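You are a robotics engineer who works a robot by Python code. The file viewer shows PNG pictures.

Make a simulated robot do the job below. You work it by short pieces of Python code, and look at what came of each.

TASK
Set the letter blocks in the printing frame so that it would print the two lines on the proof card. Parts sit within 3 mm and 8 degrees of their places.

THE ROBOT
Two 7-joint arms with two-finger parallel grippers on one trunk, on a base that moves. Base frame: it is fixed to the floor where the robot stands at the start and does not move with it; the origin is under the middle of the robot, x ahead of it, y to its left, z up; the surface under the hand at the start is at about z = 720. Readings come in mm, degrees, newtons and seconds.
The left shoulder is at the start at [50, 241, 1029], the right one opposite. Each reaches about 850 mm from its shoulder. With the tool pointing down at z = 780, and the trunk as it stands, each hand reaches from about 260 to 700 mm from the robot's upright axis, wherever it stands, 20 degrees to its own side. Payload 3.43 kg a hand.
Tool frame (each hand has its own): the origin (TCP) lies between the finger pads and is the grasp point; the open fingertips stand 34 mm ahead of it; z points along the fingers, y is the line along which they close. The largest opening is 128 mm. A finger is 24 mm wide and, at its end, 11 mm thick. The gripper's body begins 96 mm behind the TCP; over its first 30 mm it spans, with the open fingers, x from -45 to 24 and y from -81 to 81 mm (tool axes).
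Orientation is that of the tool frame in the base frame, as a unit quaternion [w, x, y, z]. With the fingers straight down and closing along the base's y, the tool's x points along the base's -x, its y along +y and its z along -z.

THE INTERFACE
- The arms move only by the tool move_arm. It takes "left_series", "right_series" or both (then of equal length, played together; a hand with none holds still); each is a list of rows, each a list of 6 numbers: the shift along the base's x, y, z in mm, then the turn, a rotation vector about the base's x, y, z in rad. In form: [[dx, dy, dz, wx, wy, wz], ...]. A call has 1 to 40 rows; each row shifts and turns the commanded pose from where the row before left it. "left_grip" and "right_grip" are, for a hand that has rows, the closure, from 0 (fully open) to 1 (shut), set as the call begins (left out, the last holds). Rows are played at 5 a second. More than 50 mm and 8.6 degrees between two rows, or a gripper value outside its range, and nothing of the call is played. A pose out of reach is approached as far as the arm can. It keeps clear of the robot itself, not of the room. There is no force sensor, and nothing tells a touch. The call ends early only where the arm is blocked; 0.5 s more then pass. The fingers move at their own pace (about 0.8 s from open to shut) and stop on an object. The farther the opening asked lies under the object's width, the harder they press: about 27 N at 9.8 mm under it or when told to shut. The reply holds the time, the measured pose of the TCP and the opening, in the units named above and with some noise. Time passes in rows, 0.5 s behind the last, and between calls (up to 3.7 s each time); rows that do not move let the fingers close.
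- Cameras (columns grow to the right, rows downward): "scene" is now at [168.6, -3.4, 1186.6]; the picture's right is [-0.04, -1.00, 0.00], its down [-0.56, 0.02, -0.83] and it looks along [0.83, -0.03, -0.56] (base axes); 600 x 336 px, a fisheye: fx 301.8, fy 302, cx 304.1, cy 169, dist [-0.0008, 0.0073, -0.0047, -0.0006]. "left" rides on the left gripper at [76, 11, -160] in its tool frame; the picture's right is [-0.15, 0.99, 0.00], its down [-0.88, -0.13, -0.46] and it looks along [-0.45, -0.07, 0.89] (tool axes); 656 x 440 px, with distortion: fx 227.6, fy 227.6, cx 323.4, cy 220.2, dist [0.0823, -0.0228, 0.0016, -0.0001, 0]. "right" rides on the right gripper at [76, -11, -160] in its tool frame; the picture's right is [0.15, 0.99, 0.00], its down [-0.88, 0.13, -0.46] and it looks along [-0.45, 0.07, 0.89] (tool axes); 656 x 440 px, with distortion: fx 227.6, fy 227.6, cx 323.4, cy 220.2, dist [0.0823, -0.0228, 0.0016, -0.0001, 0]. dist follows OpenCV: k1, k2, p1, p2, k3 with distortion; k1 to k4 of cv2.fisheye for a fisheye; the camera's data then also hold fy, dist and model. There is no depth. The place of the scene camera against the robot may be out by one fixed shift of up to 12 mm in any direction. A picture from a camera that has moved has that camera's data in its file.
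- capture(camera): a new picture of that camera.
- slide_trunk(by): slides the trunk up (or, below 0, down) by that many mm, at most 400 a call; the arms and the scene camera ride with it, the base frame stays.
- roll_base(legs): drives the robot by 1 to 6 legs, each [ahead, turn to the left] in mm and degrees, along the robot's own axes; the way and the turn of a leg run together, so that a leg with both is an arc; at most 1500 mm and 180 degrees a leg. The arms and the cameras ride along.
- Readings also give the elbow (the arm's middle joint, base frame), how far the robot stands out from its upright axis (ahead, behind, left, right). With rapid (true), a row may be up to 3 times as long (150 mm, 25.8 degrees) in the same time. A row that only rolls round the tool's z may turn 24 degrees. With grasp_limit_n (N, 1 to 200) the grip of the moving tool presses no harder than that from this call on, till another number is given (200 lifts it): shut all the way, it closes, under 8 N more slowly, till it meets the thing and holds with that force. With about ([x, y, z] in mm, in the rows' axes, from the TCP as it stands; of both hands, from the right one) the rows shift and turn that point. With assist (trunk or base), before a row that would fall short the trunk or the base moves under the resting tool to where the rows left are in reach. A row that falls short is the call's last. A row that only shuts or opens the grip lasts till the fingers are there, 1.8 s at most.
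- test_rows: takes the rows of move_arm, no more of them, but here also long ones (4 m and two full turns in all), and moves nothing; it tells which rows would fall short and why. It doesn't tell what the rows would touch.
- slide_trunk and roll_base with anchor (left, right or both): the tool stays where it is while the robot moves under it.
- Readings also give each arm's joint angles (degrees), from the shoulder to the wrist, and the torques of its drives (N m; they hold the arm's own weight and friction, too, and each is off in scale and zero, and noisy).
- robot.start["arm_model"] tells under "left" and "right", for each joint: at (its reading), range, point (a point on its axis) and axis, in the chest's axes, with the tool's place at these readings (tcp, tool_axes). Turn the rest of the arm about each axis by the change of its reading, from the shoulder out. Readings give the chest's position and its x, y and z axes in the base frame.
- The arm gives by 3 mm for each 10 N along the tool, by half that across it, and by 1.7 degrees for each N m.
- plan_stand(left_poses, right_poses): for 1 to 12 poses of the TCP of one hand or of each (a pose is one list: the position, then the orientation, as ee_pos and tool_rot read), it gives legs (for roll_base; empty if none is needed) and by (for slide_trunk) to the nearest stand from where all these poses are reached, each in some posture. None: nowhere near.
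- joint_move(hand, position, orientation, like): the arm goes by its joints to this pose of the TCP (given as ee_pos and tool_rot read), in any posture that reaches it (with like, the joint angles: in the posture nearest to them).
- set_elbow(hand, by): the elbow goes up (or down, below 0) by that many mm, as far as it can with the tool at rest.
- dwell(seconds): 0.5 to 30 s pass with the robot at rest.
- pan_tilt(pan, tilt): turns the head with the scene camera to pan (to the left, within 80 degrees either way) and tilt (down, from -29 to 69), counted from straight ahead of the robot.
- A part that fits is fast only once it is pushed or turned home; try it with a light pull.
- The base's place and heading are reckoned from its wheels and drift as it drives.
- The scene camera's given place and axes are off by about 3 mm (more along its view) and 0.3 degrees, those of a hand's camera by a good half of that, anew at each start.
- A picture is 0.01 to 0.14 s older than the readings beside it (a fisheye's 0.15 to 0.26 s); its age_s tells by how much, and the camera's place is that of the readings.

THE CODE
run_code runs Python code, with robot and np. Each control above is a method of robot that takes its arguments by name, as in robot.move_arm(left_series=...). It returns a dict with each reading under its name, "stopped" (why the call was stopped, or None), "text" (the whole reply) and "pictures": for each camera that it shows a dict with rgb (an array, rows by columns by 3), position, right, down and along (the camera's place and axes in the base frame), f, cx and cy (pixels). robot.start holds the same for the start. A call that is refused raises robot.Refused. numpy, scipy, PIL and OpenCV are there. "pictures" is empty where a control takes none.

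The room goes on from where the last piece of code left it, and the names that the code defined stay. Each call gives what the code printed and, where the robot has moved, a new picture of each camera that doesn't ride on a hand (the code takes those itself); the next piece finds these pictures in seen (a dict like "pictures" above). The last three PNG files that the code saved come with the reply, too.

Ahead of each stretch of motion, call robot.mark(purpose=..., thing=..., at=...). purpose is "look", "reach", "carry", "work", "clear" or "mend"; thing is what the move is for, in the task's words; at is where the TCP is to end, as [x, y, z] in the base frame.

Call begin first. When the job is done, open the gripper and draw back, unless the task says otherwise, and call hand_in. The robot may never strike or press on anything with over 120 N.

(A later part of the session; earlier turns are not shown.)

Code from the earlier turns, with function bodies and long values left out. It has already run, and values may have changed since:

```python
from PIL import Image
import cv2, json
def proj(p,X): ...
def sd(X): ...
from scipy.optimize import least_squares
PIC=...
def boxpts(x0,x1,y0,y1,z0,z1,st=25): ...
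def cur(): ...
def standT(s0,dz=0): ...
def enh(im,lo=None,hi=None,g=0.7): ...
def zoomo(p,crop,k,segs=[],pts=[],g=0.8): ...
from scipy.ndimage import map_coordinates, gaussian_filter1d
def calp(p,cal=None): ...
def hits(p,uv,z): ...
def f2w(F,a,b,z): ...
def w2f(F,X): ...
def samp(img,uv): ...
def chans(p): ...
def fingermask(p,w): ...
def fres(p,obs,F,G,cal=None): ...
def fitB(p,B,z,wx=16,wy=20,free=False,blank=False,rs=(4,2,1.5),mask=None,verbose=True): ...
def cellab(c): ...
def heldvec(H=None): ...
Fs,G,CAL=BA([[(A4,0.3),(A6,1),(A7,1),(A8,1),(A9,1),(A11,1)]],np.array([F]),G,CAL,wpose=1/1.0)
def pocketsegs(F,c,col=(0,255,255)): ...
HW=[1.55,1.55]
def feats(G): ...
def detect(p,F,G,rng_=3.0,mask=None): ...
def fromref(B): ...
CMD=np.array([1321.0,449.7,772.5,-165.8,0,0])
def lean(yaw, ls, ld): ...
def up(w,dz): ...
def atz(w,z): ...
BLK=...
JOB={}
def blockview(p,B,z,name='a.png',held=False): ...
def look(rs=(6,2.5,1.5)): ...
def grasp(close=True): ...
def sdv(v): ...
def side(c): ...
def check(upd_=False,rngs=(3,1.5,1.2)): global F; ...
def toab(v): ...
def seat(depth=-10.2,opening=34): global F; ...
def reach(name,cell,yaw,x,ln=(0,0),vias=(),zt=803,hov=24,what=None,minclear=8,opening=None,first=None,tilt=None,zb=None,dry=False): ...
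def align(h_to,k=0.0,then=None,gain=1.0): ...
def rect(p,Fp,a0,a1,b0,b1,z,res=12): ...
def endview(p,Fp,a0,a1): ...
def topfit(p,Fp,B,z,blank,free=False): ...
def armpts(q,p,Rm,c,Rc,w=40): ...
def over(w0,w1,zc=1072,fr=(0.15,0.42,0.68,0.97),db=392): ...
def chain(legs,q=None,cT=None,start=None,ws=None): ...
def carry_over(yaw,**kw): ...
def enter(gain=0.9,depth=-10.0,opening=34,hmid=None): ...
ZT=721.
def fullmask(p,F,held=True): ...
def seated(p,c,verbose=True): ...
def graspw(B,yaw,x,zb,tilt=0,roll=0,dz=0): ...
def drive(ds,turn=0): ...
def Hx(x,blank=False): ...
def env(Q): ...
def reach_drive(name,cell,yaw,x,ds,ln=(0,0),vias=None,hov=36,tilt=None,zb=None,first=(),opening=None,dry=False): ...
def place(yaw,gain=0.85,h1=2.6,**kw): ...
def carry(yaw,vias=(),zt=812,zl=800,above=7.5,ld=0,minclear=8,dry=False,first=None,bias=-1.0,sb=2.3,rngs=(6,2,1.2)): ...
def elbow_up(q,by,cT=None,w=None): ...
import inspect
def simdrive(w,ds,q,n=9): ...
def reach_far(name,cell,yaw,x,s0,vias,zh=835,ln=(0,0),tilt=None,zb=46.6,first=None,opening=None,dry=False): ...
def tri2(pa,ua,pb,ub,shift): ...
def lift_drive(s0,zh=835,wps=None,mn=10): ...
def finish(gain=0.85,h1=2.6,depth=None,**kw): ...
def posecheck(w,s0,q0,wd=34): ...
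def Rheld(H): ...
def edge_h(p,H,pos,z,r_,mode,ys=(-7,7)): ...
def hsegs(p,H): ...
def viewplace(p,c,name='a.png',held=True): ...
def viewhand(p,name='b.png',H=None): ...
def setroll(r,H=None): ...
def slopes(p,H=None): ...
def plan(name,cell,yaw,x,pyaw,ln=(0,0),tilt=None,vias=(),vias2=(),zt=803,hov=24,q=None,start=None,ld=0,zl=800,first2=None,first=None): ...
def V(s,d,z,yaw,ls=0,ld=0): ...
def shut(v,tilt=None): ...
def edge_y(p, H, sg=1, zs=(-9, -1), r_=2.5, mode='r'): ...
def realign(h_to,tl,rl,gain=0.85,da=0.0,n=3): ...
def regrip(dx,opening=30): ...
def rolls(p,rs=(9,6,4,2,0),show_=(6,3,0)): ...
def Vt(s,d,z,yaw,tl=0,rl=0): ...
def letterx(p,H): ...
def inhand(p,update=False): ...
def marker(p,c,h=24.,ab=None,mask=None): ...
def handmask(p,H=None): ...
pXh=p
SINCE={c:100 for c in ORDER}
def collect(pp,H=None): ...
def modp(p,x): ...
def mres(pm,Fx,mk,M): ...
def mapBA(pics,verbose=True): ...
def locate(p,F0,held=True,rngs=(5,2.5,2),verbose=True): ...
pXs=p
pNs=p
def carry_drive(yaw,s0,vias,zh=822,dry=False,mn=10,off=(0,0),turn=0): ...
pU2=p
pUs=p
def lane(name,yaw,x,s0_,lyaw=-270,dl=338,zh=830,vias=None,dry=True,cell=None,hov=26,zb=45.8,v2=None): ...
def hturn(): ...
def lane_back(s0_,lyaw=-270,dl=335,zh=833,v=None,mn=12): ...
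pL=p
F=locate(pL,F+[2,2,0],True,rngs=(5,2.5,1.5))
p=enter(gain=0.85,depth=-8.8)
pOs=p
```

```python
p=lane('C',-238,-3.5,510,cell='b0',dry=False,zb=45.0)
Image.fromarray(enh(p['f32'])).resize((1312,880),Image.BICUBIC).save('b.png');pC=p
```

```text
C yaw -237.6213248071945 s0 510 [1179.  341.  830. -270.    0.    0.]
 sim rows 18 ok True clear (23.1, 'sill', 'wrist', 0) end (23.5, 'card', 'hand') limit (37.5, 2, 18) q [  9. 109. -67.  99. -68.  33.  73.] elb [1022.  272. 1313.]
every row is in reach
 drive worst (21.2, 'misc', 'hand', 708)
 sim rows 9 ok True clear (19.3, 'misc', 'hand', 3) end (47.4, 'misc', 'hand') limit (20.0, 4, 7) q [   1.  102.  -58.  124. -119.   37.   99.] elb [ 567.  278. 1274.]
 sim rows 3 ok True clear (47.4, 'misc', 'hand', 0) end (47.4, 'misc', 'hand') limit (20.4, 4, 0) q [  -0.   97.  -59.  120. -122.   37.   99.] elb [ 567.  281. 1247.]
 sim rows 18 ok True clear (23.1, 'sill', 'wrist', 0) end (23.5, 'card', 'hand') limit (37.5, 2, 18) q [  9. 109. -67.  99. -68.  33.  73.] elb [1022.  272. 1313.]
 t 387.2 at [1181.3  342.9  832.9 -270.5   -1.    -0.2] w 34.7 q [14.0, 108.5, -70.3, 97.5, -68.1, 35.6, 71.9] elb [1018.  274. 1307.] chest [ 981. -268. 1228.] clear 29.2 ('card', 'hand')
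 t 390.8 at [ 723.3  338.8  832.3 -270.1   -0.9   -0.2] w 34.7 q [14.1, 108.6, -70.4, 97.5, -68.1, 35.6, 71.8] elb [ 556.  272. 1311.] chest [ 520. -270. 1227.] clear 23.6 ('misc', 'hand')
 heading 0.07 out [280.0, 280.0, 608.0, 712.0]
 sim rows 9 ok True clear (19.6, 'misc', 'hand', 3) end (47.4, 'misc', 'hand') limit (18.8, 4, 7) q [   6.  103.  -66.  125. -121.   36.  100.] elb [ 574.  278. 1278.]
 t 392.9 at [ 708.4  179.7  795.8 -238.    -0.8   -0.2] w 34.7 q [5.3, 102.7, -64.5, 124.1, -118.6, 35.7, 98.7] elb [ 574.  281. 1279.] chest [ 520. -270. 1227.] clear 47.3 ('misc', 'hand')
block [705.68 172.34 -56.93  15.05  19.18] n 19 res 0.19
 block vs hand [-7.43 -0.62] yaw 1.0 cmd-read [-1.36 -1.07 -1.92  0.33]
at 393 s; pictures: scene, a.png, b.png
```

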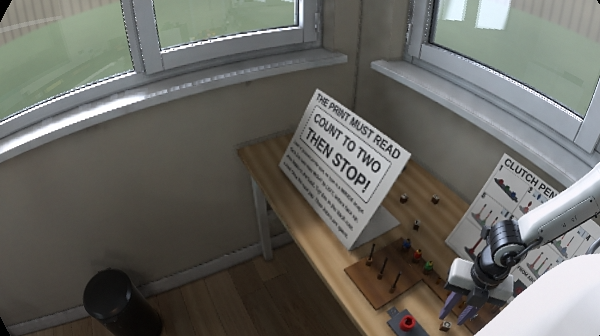

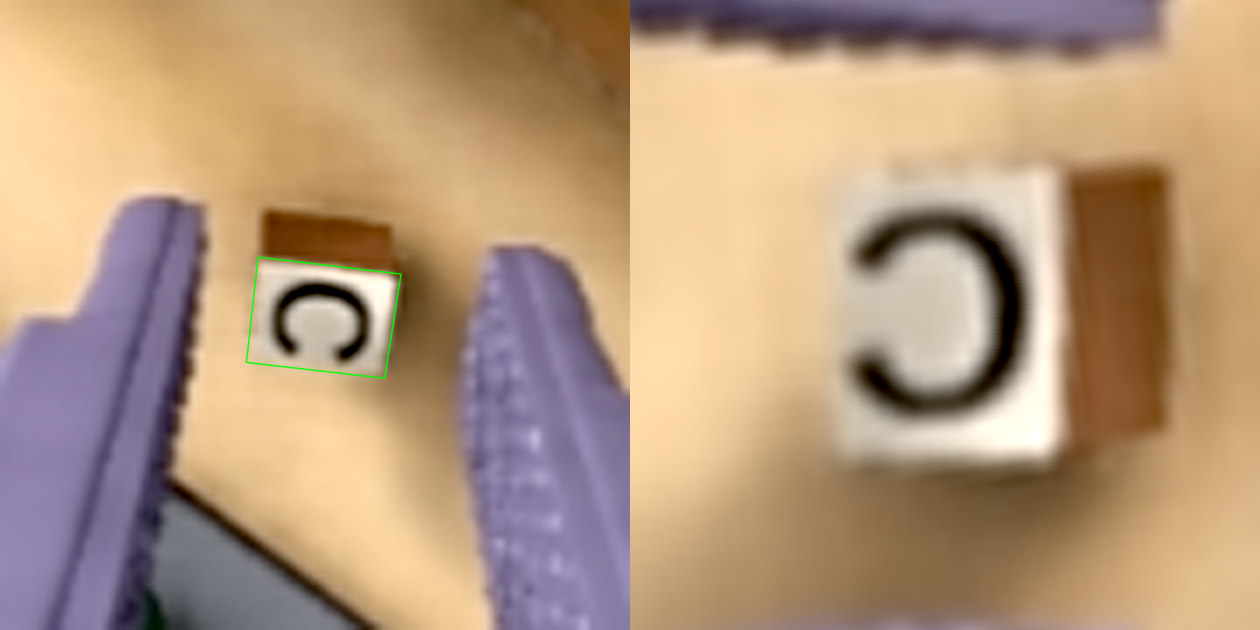

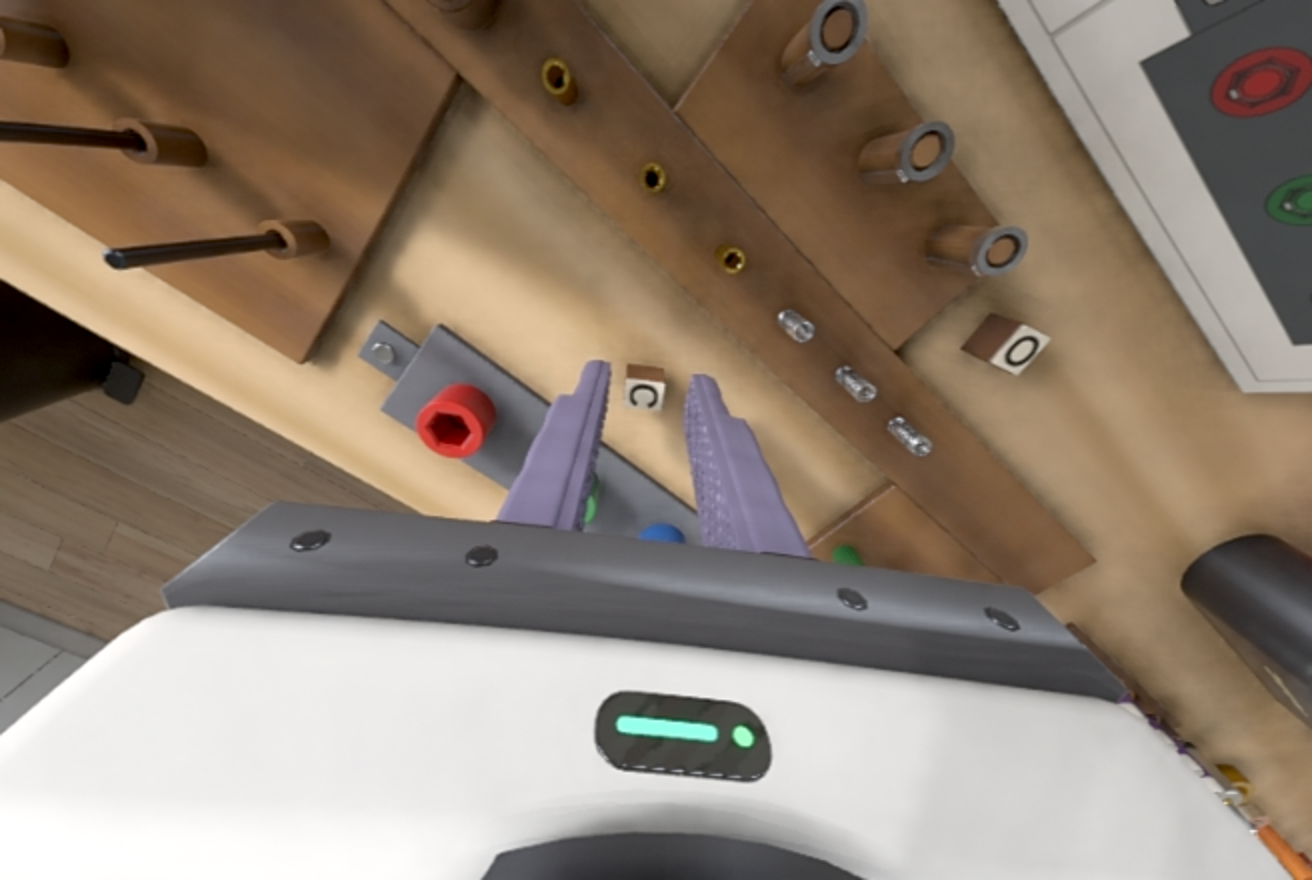

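```python
ok=grasp()
```

```text
sim rows 4 ok True clear (44.0, 'misc', 'hand', 2) end (44.0, 'misc', 'hand') limit (19.2, 4, 0) q [   5.   98.  -66.  122. -125.   36.  102.] elb [ 577.  281. 1251.]
 t 394.4 at [ 708.9  176.9  767.2 -237.5   -0.7   -0.4] w 34.7 q [4.6, 97.7, -65.3, 120.7, -122.6, 36.1, 100.0] elb [ 579.  281. 1254.] chest [ 520. -270. 1227.] clear 44.5 ('misc', 'hand')
block [705.14 171.92 -56.06  15.07  19.08] n 20 res 0.26
 foot in tool [-4.8   0.06 47.17]
grip t 395.8 w 19.5 None
 in hand: far top -1.50 (3) near top -0.30 (46) foot 0.90 (0) -> -0.50
 slopes near,far,foot [(0.0, 37), (6.9, 3), (-18.9, -1)]
 held {'x': np.float64(-5.298446628864329), 'y': 0.0, 'zb': 47.17251765869368, 'h': 24.0, 'tilt': 0.6971533879505584, 'blank': False}
at 396 s; pictures: scene, a.png, b.png
```

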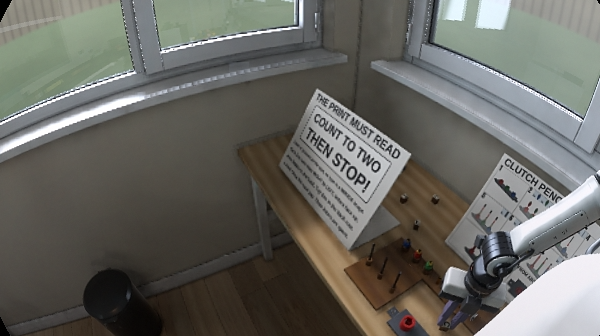

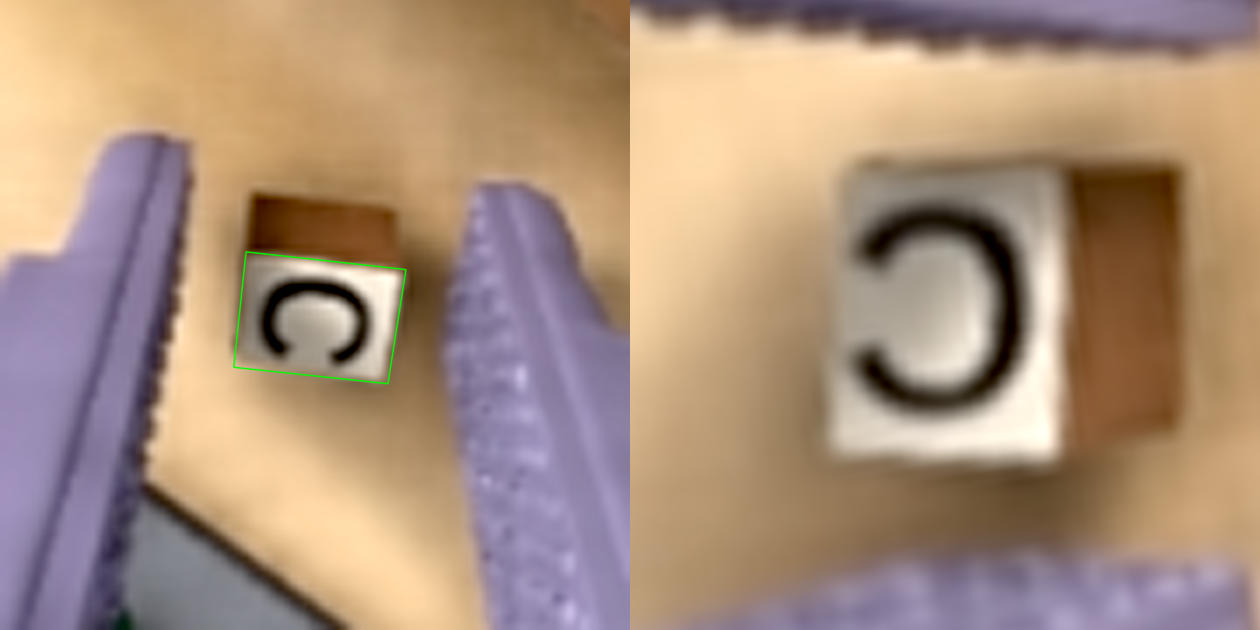

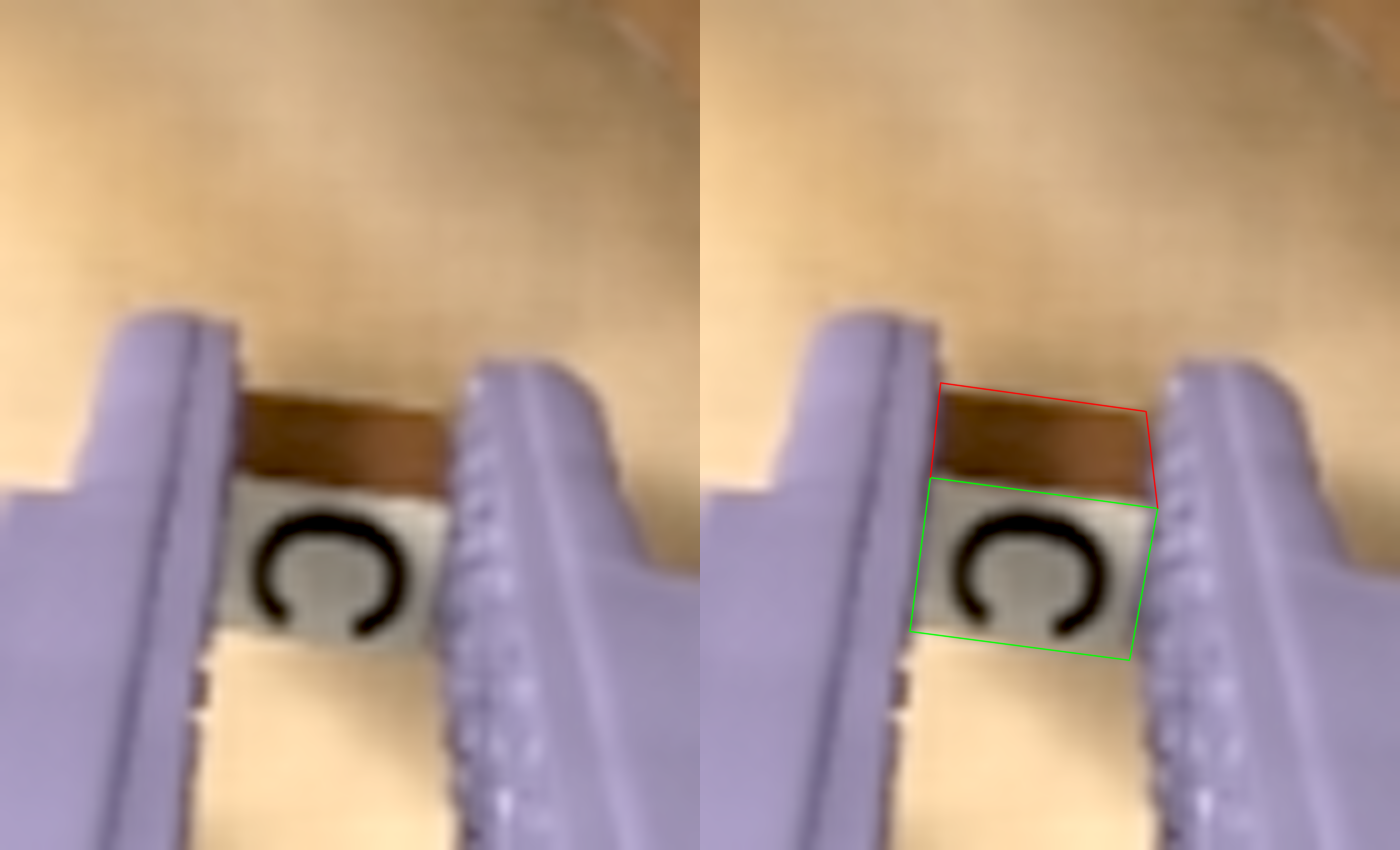

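```python
p=lane_back(975,zh=839,dl=339);pL2=p
print(inhand(p))
F0=F.copy();F=locate(p,F,True,rngs=(6,2.5,1.5));print(F0,F)
for nm in ['R','G']:
    B=fromref(BLK[nm]);
    try: x=fitB(p,B,745,15,20,rs=(7,4,2));print(nm,B,x[:3]-B)
    except Exception as e: print(nm,e)
q_=calp(dict(p,tool=p['tool2']))
Image.fromarray(zoomo(q_,(0,0,420,200),3,sum([pocketsegs(p['F'],c) for c in ['b0','b11']],[]),[(o[1:],(255,0,0)) for o in p['obs']],g=.8)).save('b.png')
```

```text
sim rows 10 ok True clear (15.0, 'misc', 'block', 6) end (16.5, 'misc', 'block') limit (15.1, 4, 3) q [ 12. 111. -70. 100. -68.  34.  72.] elb [ 558.  268. 1320.]
every row is in reach
 drive worst (16.5, 'misc', 'block', 717)
 sim rows 10 ok True clear (15.0, 'misc', 'block', 6) end (16.5, 'misc', 'block') limit (15.1, 4, 3) q [ 12. 111. -70. 100. -68.  34.  72.] elb [ 558.  268. 1320.]
 t 398.2 at [ 719.6  340.4  839.9 -270.5   -1.    -0.2] w 19.5 q [12.7, 110.4, -69.9, 98.3, -65.5, 35.0, 70.2] elb [ 556.  271. 1321.] chest [ 520. -270. 1227.] clear 31.5 ('misc', 'hand')
 t 401.6 at [1182.2  333.   840.7 -270.1   -0.8   -0.1] w 19.5 q [12.6, 110.4, -69.8, 98.4, -65.6, 34.9, 70.3] elb [1021.  262. 1317.] chest [ 981. -276. 1229.] clear 19.6 ('card', 'hand')
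 heading 0.57 out [280.0, 280.0, 608.0, 714.0]
 in hand: far top -1.50 (4) near top 0.20 (22) foot 1.40 (2) -> 0.00
2.831068712794149e-15
frame [1319.92  422.92   14.16] dz,tilts [-0.55 -0.13  0.06] n [18 15] marks 6 res 0.09
[1319.65  428.33   14.11] [1319.92  422.92   14.16]
block [1083.35  375.93  174.47   15.02   19.56] n 16 res 0.21
R [1081.73  375.56  175.23] [ 1.61  0.37 -0.76]
block [1023.47  467.09  -92.73   14.93   20.15] n 20 res 0.14
G [1021.79  467.59  -92.47] [ 1.67 -0.51 -0.25]
at 402 s; pictures: scene, b.png
```

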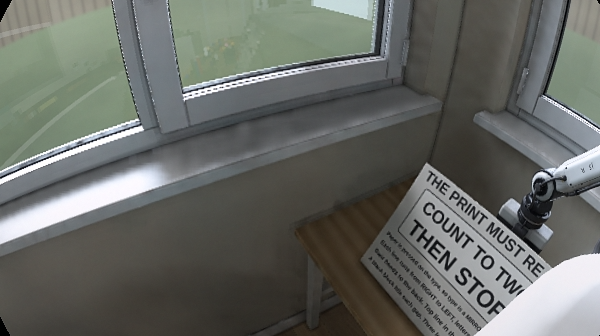

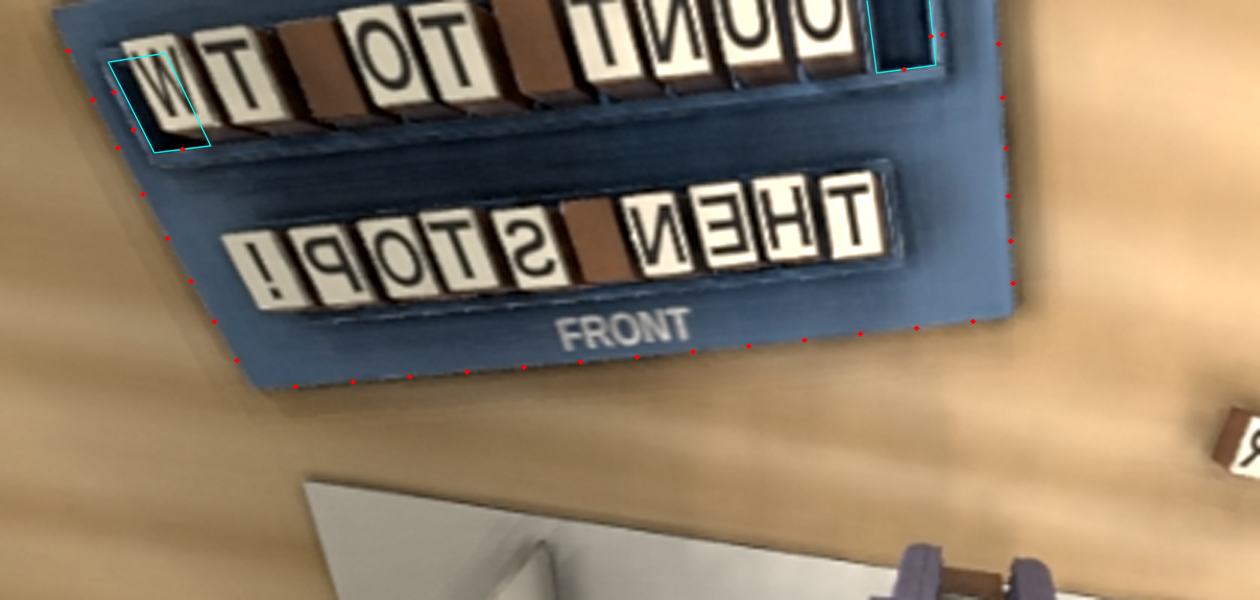

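```python
SINCE.update(f9=pXs['id'],b3=pNs['id'],b2=pUs['id'],b1=pOs['id'])
def handmask(p,H=None):
    m=fingermask(p,p['st']['right_gripper_width'])
    if p['st']['right_gripper_width']<25:
        q=calp(p);t,Rt=p['tool'];X=boxpts(-16,23,-12,12,18,53,500) if H is None else heldvec(H)+boxpts(-9,9,-11.5,11.5,-H['h']-1,1,500)@Rheld(H).T
        cv2.fillConvexPoly(m,cv2.convexHull(proj(q,t+X@Rt.T).astype(np.int32)),1)
    return m
_pX=pXh;pXh=None
pics=[PIC[i] for i in (107,111,122,123,131,132,141,151,159,160,170,174)]+[pXs,pNs,pU2,pUs,pL,pOs,pL2]
M,xs=mapBA(pics)
for pp,y in zip(pics[-7:],xs[-7:]): print(pp['id'],(y[:3]-pp['F']).round(2),y[3:].round(2),list(pp['mk']))
```

```text
b1 Ob [ 0.15  0.08 24.  ] +- [2.53 0.56 6.  ] n 1
b10 W [ 0.85  0.22 24.27] +- [0.1  0.08 0.14] n 3
b2 U [-0.38  0.27 22.98] +- [0.53 0.13 1.44] n 2
b3 N2 [ 0.38 -0.12 24.94] +- [0.14 0.07 0.3 ] n 3
b4 T1 [-0.54  2.35 24.88] +- [0.06 0.06 0.15] n 7
b6 T2 [ 0.62  1.29 24.86] +- [0.06 0.05 0.12] n 8
b7 Of [-0.54  0.13 24.8 ] +- [0.05 0.04 0.1 ] n 10
b9 T4 [ 0.41  1.42 24.78] +- [0.08 0.08 0.13] n 5
f0 Tf [ 0.56  1.33 25.83] +- [0.07 0.07 0.37] n 4
f1 H [ 0.5   0.64 24.  ] +- [0.08 0.06 0.55] n 4
f2 E [-1.89  0.6  25.86] +- [0.06 0.05 0.22] n 6
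f3 Nf [ 0.1  -0.25 25.3 ] +- [0.05 0.04 0.13] n 7
f5 S [-0.17 -0.76 24.66] +- [0.05 0.04 0.1 ] n 12
f6 T3 [ 0.55  2.45 24.7 ] +- [0.05 0.05 0.1 ] n 10
f7 O4 [-0.38 -0.07 24.67] +- [0.05 0.04 0.08] n 9
f8 P [-0.9   1.08 24.89] +- [0.07 0.05 0.11] n 6
f9 X [-2.76  0.25 27.08] +- [0.68 0.08 0.83] n 2
median res 0.064
180 [ 0.1  -0.05 -0.02] [ 0.05 -0.18 -0.09] ['b6', 'b7', 'f5', 'f6', 'f7', 'b9', 'f8', 'f9']
188 [-0.35  0.07 -0.  ] [-0.13  0.    0.08] ['b4', 'b6', 'b7', 'f3', 'f5', 'f6', 'f7', 'b3']
195 [ 0.08 -0.04 -0.01] [-0.12  0.08  0.07] ['b4', 'b6', 'b7', 'f5', 'f6', 'f7', 'b9', 'f8']
200 [ 0.07 -0.01  0.01] [-0.45  0.05  0.09] ['b4', 'b6', 'b7', 'f3', 'f2', 'f5', 'f6', 'b3', 'b2']
207 [ 0.08 -0.06  0.01] [-0.09 -0.06  0.05] ['f3', 'f2', 'f1', 'f0', 'f5', 'f6', 'f7', 'f8']
212 [ 0.04 -0.03  0.03] [-0.51  0.03  0.01] ['b4', 'b6', 'b7', 'f3', 'f2', 'f5', 'b3', 'b2', 'b1']
219 [ 0.11 -0.01  0.01] [-0.86 -0.1  -0.01] ['f3', 'f2', 'f1', 'f0', 'f5', 'f6', 'f7', 'b9', 'b10', 'f8', 'f9']
at 402 s; pictures: none, as the robot has not moved
```

```python
src=inspect.getsource(mapBA).replace("def mapBA(pics,verbose=True)","def mapBA(pics,verbose=True,wh=0.02)").replace("(M[c][2]-24)*0.02","(M[c][2]-24.8)*wh");exec(src)
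M,xs=mapBA(pics,False,wh=1.0);MK={c:v for c,v in M.items()};print({c:v.round(2).tolist() for c,v in MK.items()})
rl=lean(F[2]-360,0,-2.5)[1];o=F[:2]-np.array([1319.6,428.3])
vs=[Vt(1182,380,826,-305),Vt(1188+o[0],435+o[1],808,-342,0,rl),Vt(1200+o[0],472+o[1],797,-346,-0.5,rl)]
carry(-346,first=[],vias=vs,zt=0,above=5.5,sb=3.0,bias=-1.0,ld=-2.5,dry=True)
p=carry(-346,first=[],vias=vs,zt=0,above=5.5,sb=3.0,bias=-1.0,ld=-2.5,minclear=12,rngs=(4,2,1.2))
q_=calp(dict(p,tool=p['tool2']))
Image.fromarray(zoomo(q_,(200,60,460,300),4,sum([pocketsegs(p['F'],c) for c in ['b0']],[]),[(o[1:],(255,0,0)) for o in p['obs']],g=.65)).save('b.png')
```

```text
{'b1': [0.52, 0.03, 24.8], 'b10': [0.76, 0.18, 24.48], 'b2': [0.3, 0.13, 24.79], 'b3': [0.36, -0.1, 24.82], 'b4': [-0.54, 2.37, 24.82], 'b6': [0.62, 1.3, 24.83], 'b7': [-0.54, 0.14, 24.79], 'b9': [0.37, 1.41, 24.82], 'f0': [0.51, 1.36, 24.9], 'f1': [0.46, 0.61, 24.73], 'f2': [-1.89, 0.58, 25.27], 'f3': [0.11, -0.26, 25.03], 'f5': [-0.18, -0.75, 24.68], 'f6': [0.55, 2.46, 24.72], 'f7': [-0.39, -0.07, 24.68], 'f8': [-0.9, 1.09, 24.85], 'f9': [-0.94, 0.28, 24.84]}
 sim rows 15 ok True clear (16.2, 'sill', 'hand', 14) end (16.3, 'sill', 'hand') limit (35.8, 2, 0) q [ 11.  88. -59.  53. -59.  50. 120.] elb [1052.  274. 1203.]
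every row is in reach
 sim rows 15 ok True clear (16.2, 'sill', 'hand', 14) end (16.3, 'sill', 'hand') limit (35.8, 2, 0) q [ 11.  88. -59.  53. -59.  50. 120.] elb [1052.  274. 1203.]
 t 405.4 at [1216.4  472.7  792.3 -346.3   -1.6    2.4] w 19.5 q [9.9, 87.1, -56.9, 51.8, -58.5, 49.9, 119.4] elb [1050.  274. 1201.] chest [ 981. -276. 1229.] clear 16.1 ('sill', 'wrist')
frame [1581.31  356.33   14.31] dz,tilts [-0.55  0.    0.  ] n [0 4] marks 0 res 0.02
 in hand: far top -0.20 (47) near top 0.10 (35) foot -0.10 (17) -> -0.15
 ERR a,b,h,yaw [-266.91    1.02    3.66   -0.6 ] cmd-read [-5.35 -1.11  1.4   0.44] tq [2.56, 12.8, 3.82, -3.81, 0.06, -0.03, -0.07]
at 405 s; pictures: scene, a.png, b.png
```

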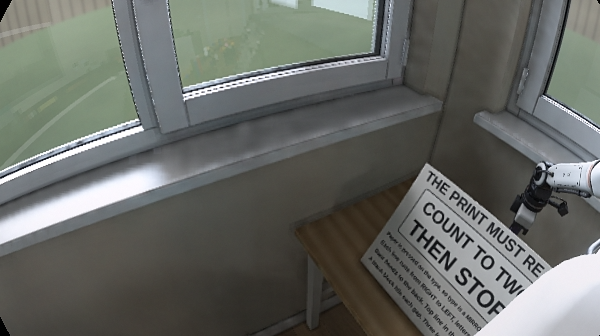

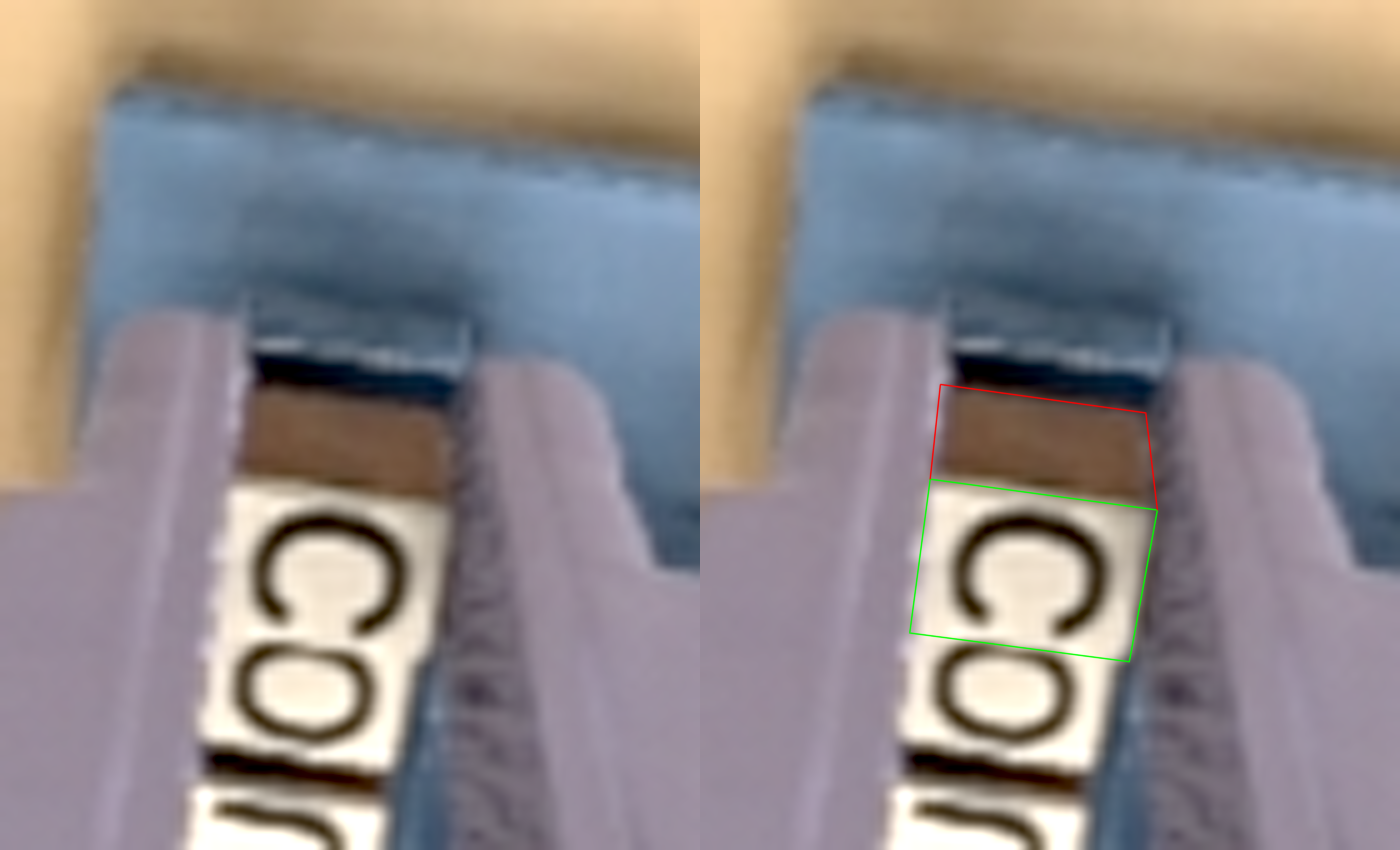

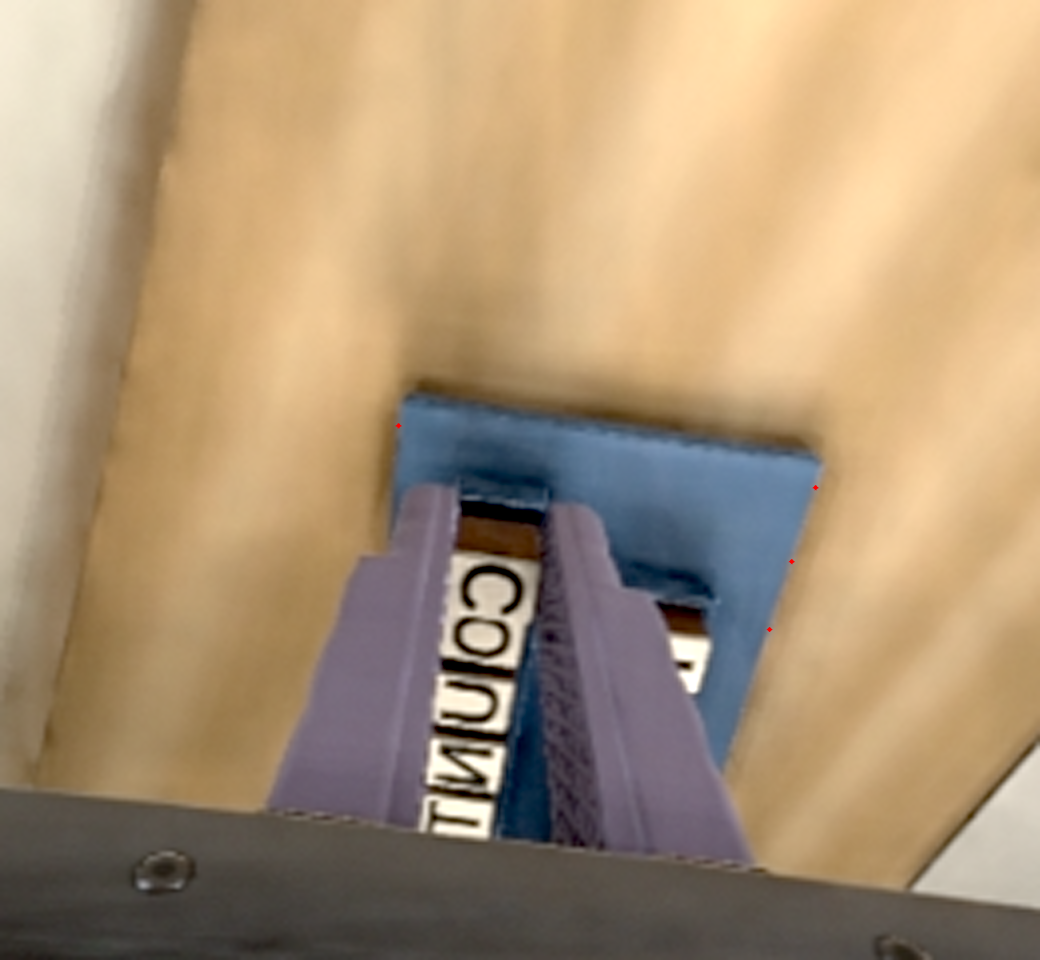

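```python
F=pL2['F'].copy()
locate_full=locate
def locate_end(p,F0,held=True,rngs=(4,2,1.2),verbose=True,cells=('b2','b3'),sgn=-1):
    x=np.r_[F0,-0.6,0,0];p['F']=np.array(F0);ch=chans(p);fs=feats(G);F0=np.array(F0)
    m=fingermask(p,p['st']['right_gripper_width']);m0=cv2.erode(m.astype(np.uint8),np.ones((5,5),np.uint8))
    for r_ in (rngs[0],2,1.2):
        pm=modp(p,x);p['F']=x[:3];p['tool2']=pm['tool']
        obs=detect(pm,x[:3],G,r_,fullmask(p,x[:3],held));obs=obs[[fs[int(k)][0]=='edge' for k in obs[:,0]]]
        mk={c:r for c in cells for r in [marker(p,c,mask=m0)] if r is not None}
        # inner edge of the row's end wall
        q=calp(pm);tt=np.arange(-min(r_,2)-0.8,min(r_,2)+0.81,0.1);aw=sgn*(6*G[2]-HW[0]);T_,L_=np.meshgrid(tt,np.linspace(-6,6,13))
        pr=samp(ch['b'],proj(q,f2w(x[:3],aw-sgn*T_,G[3]+L_,G[0]).reshape(-1,3))).reshape(T_.shape).mean(0);sc=-gaussian_filter1d(pr,3,order=1,mode='nearest');j=8+sc[8:-8].argmax()
        uw=proj(q,f2w(x[:3],aw-sgn*tt[j],G[3],G[0]).reshape(1,3));ww=0.7 if (sc[j]*10>6 and r_<3) else 0
        def res(y):
            pm=modp(p,y);return np.r_[fres(pm,obs,y[:3],G),mres(pm,y[:3],mk,MK)*1.3,ww*(w2f(y[:3],hits(calp(pm),uw,G[0]))[0][0]-aw),(y[:2]-F0[:2])*0.01,(y[2]-F0[2])/0.15*0.2,(y[3]+0.6)/0.7*0.2,y[4:]/0.15*0.2]
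        so=least_squares(res,x,loss='soft_l1',f_scale=0.22);x=so.x
    p['F']=x[:3];p['tool2']=modp(p,x)['tool'];p['obs']=obs;n=len(obs)
    print('frame',x[:3].round(2),'dz,tilts',x[3:].round(2),'edges',n,'marks',list(mk),so.fun[n:n+2*len(mk)].round(2),'wall',round(so.fun[n+2*len(mk)]/0.7,2),round(sc[j]*10))
    assert np.hypot(*(x[:2]-F0[:2]))<7;return x[:3]
locate=locate_end
p=check()
```

```text
frame [1321.01  423.14   14.15] dz,tilts [-0.6  0.  -0. ] edges 3 marks [] [] wall 0.0 23
 in hand: far top 0.00 (47) near top 0.20 (35) foot 0.00 (16) -> 0.10
 ERR a,b,h,yaw [ 1.9   0.92  3.61 -0.44] cmd-read [-5.35 -1.11  1.4   0.44] tq [2.56, 12.8, 3.82, -3.81, 0.06, -0.03, -0.07]
at 405 s; pictures: a.png
```

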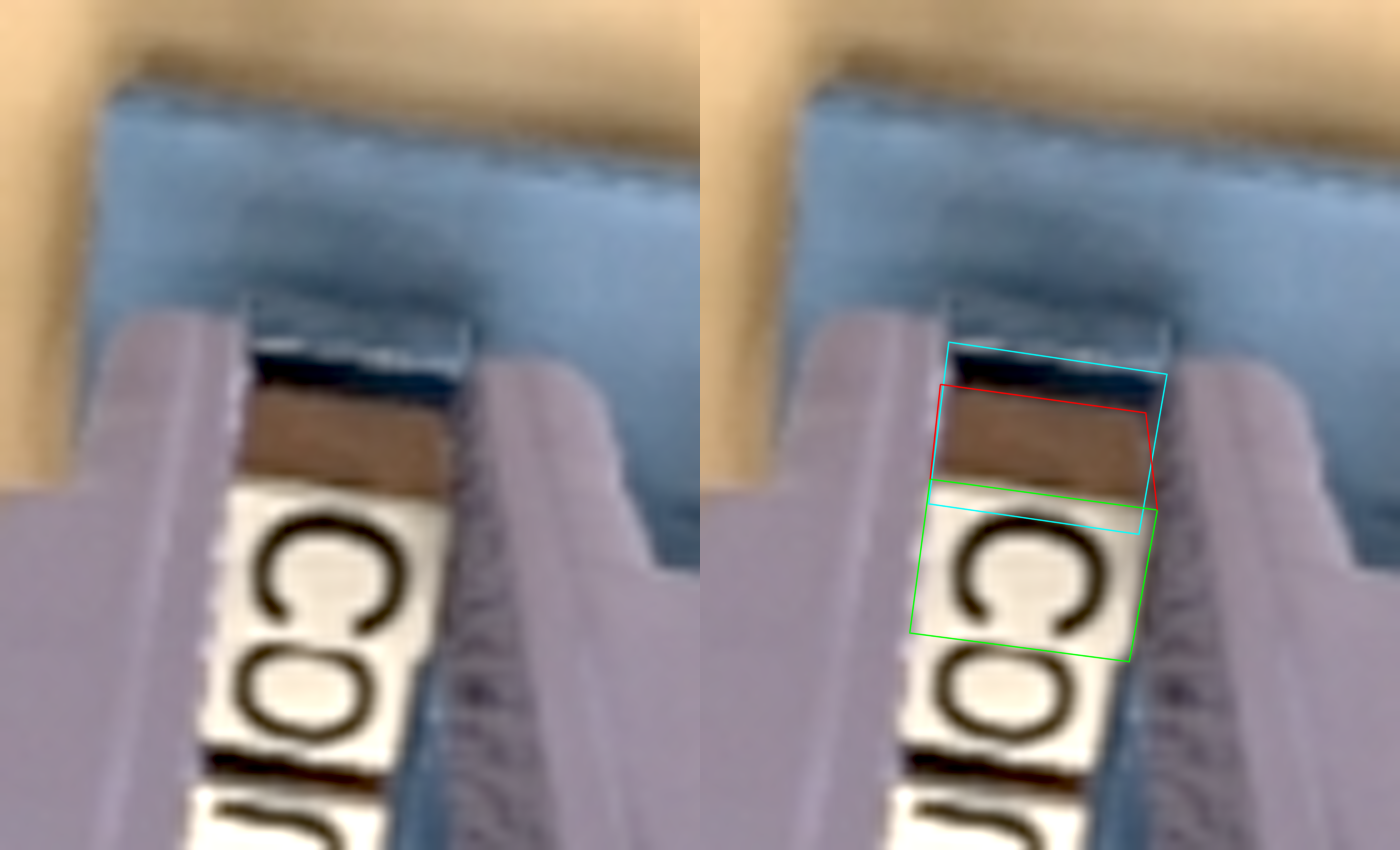

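```python
src=inspect.getsource(locate_end).replace("marker(p,c,mask=m0)","marker(p,c,mask=None)");exec(src);locate=locate_end
p=check()
```

```text
frame [1320.5   423.53   14.07] dz,tilts [-0.61 -0.04 -0.13] edges 3 marks ['b2', 'b3'] [ 0.08  0.11 -0.34  0.04] wall 0.69 22
 in hand: far top 0.00 (46) near top 0.20 (34) foot 0.00 (16) -> 0.10
 ERR a,b,h,yaw [ 2.51  0.8   3.61 -0.36] cmd-read [-5.35 -1.11  1.4   0.44] tq [2.56, 12.8, 3.82, -3.81, 0.06, -0.03, -0.07]
at 405 s; pictures: a.png
```

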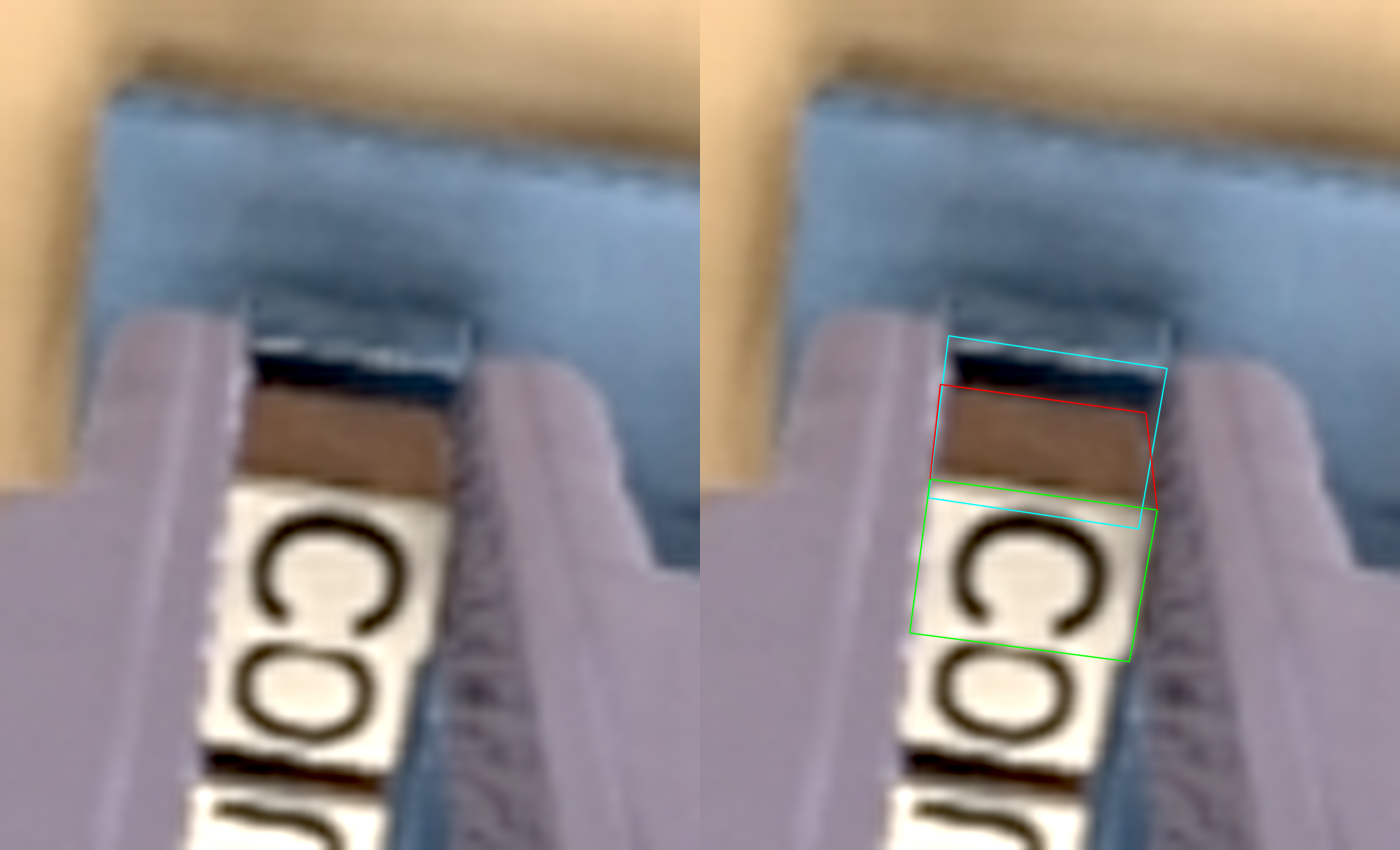

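```python
JOB['p']['err'][0]=2.2
p=align(2.2,gain=0.9)
```

```text
frame [1319.09  426.16   13.9 ] dz,tilts [-2.28 -0.12 -0.15] edges 2 marks ['b2', 'b3'] [-0.12  0.71 -0.01  0.01] wall 1.02 34
 in hand: far top 0.30 (22) near top 0.30 (35) foot -0.10 (18) -> 0.30
 ERR a,b,h,yaw [ 1.29 -0.82  1.29 -0.1 ] cmd-read [-4.36 -2.31  0.64  0.35] tq [2.56, 12.66, 3.81, -3.84, 0.03, -0.01, -0.09]
at 406 s; pictures: scene, a.png
```

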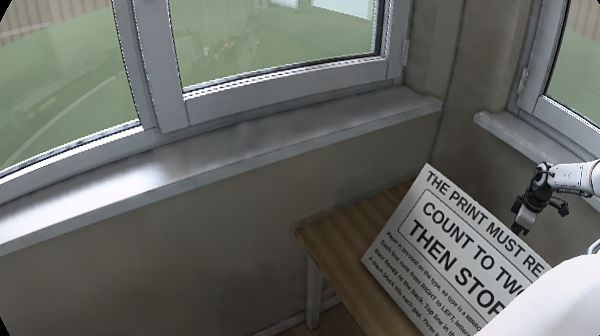

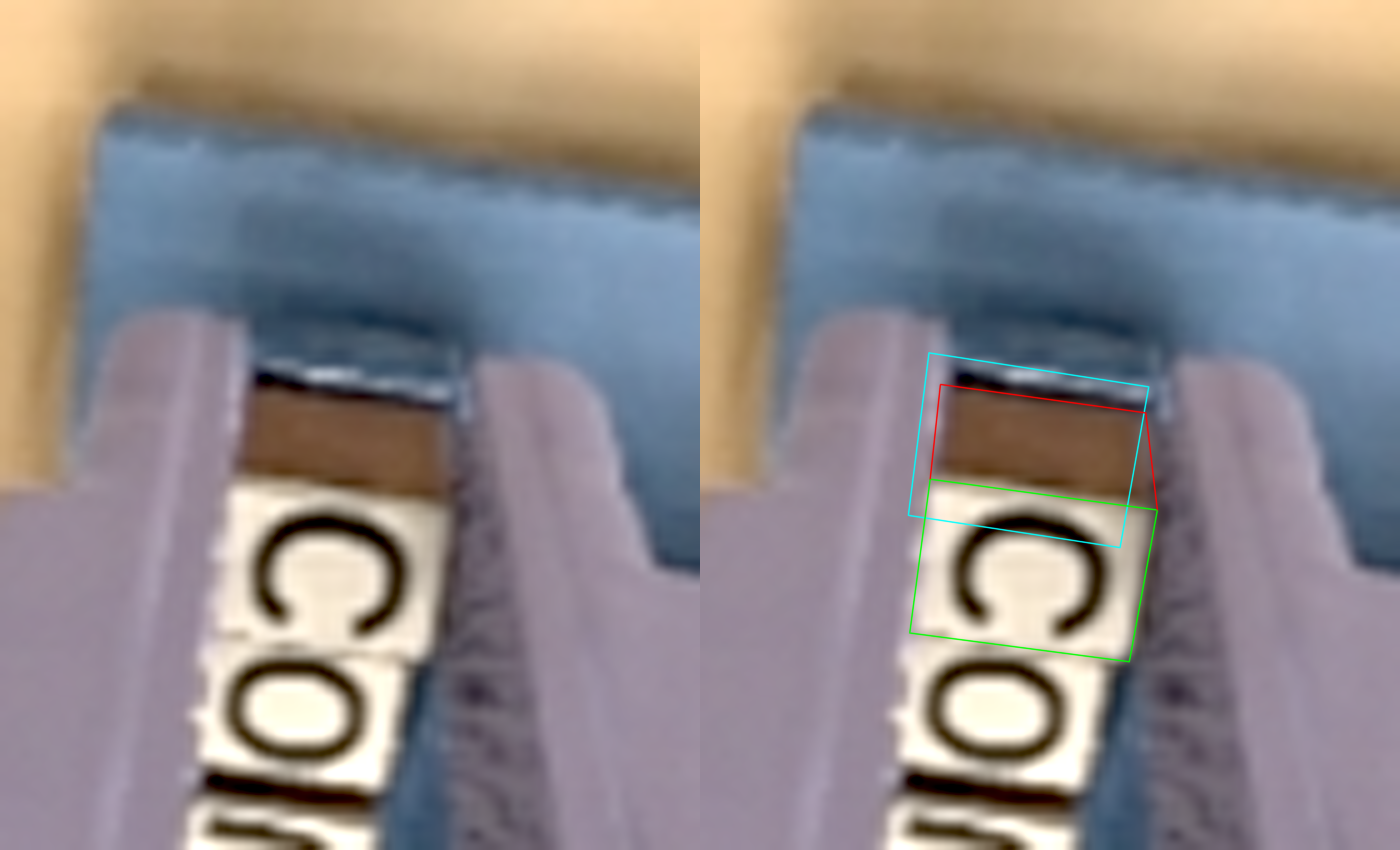

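```python
F=np.array([1320.3,424.2,14.12])
src=inspect.getsource(locate_end).replace("cells=('b2','b3')","cells=('b1',)").replace("(y[3]+0.6)/0.7*0.2","(y[3]+0.6)/0.5*0.3").replace("y[4:]/0.15*0.2","y[4:]/0.1*0.2").replace("(y[2]-F0[2])/0.15*0.2","(y[2]-14.12)/0.1*0.2");exec(src);locate=locate_end
p=check()
print(JOB['p']['err'])
```

```text
Traceback (most recent call last):
  File "code202", line 2, in <module>
    src=inspect.getsource(locate_end).replace("cells=('b2','b3')","cells=('b1',)").replace("(y[3]+0.6)/0.7*0.2","(y[3]+0.6)/0.5*0.3").replace("y[4:]/0.15*0.2","y[4:]/0.1*0.2").replace("(y[2]-F0[2])/0.15*0.2","(y[2]-14.12)/0.1*0.2");exec(src);locate=locate_end
        ~~~~~~~~~~~~~~~~~^^^^^^^^^^^^
OSError: could not get source code
at 406 s; pictures: none, as the robot has not moved
```

```python
assert src.startswith('def locate_end')
src_end=src.replace("cells=('b2','b3')","cells=('b1',)").replace("(y[3]+0.6)/0.7*0.2","(y[3]+0.6)/0.5*0.3").replace("y[4:]/0.15*0.2","y[4:]/0.1*0.2").replace("(y[2]-F0[2])/0.15*0.2","(y[2]-14.12)/0.1*0.2");exec(src_end);locate=locate_end
p=check()
```

```text
frame [1319.59  424.88   14.1 ] dz,tilts [-0.72 -0.04 -0.03] edges 2 marks ['b1'] [-0.12  0.2 ] wall 0.7 32
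 in hand: far top 0.30 (22) near top 0.30 (34) foot -0.10 (17) -> 0.30
 ERR a,b,h,yaw [ 0.41 -0.07  2.84 -0.3 ] cmd-read [-4.36 -2.31  0.64  0.35] tq [2.56, 12.66, 3.81, -3.84, 0.03, -0.01, -0.09]
at 406 s; pictures: a.png
```

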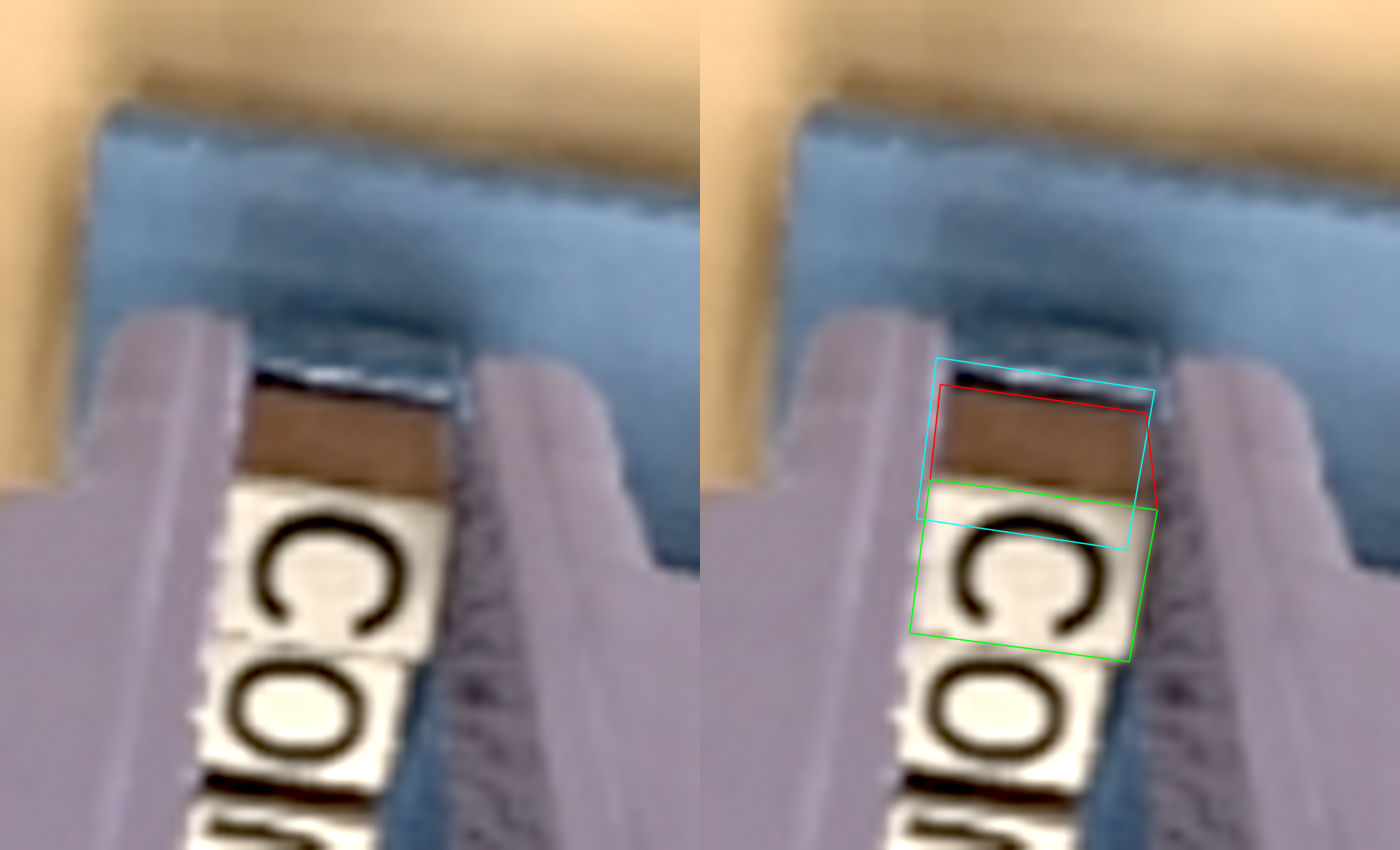

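```python
JOB['p']['err'][0]=0.
p=enter(gain=0.5,depth=-8.7)
```

```text
frame [1318.92  423.37   14.12] dz,tilts [-0.6  0.  -0. ] edges 2 marks [] [] wall -0.0 11
 in hand: far top -0.10 (60) near top 0.10 (33) foot 0.40 (17) -> 0.00
 ERR a,b,h,yaw [-0.37  0.54 -3.23 -0.39] cmd-read [-2.94 -1.67  0.    0.42] tq [1.6, 12.27, 2.66, -4.19, -0.31, 0.15, -0.05]
 in hand: far top -0.10 (60) near top 0.10 (33) foot 0.40 (17) -> 0.00
frame [1320.6   424.74   14.09] dz,tilts [-0.9  -0.06 -0.05] edges 2 marks ['b1'] [-0.1   1.79] wall 0.4 22
 in hand: far top -0.10 (58) near top 0.10 (31) foot -1.60 (24) -> 0.00
 ERR a,b,h,yaw [ 0.38 -1.   -9.49 -0.23] cmd-read [-4.91 -1.56  0.49  0.29] tq [2.21, 12.34, 3.03, -3.76, -0.24, 0.14, 0.0]
grip t 408.9 w 33.6 None
frame [1317.87  424.39   14.13] dz,tilts [-0.47  0.01  0.01] edges 2 marks ['b1'] [-0.14 -0.04] wall 3.41 13
 seated b0 [-1.43 -0.37] turn -1.5
at 409 s; pictures: scene, a.png
```

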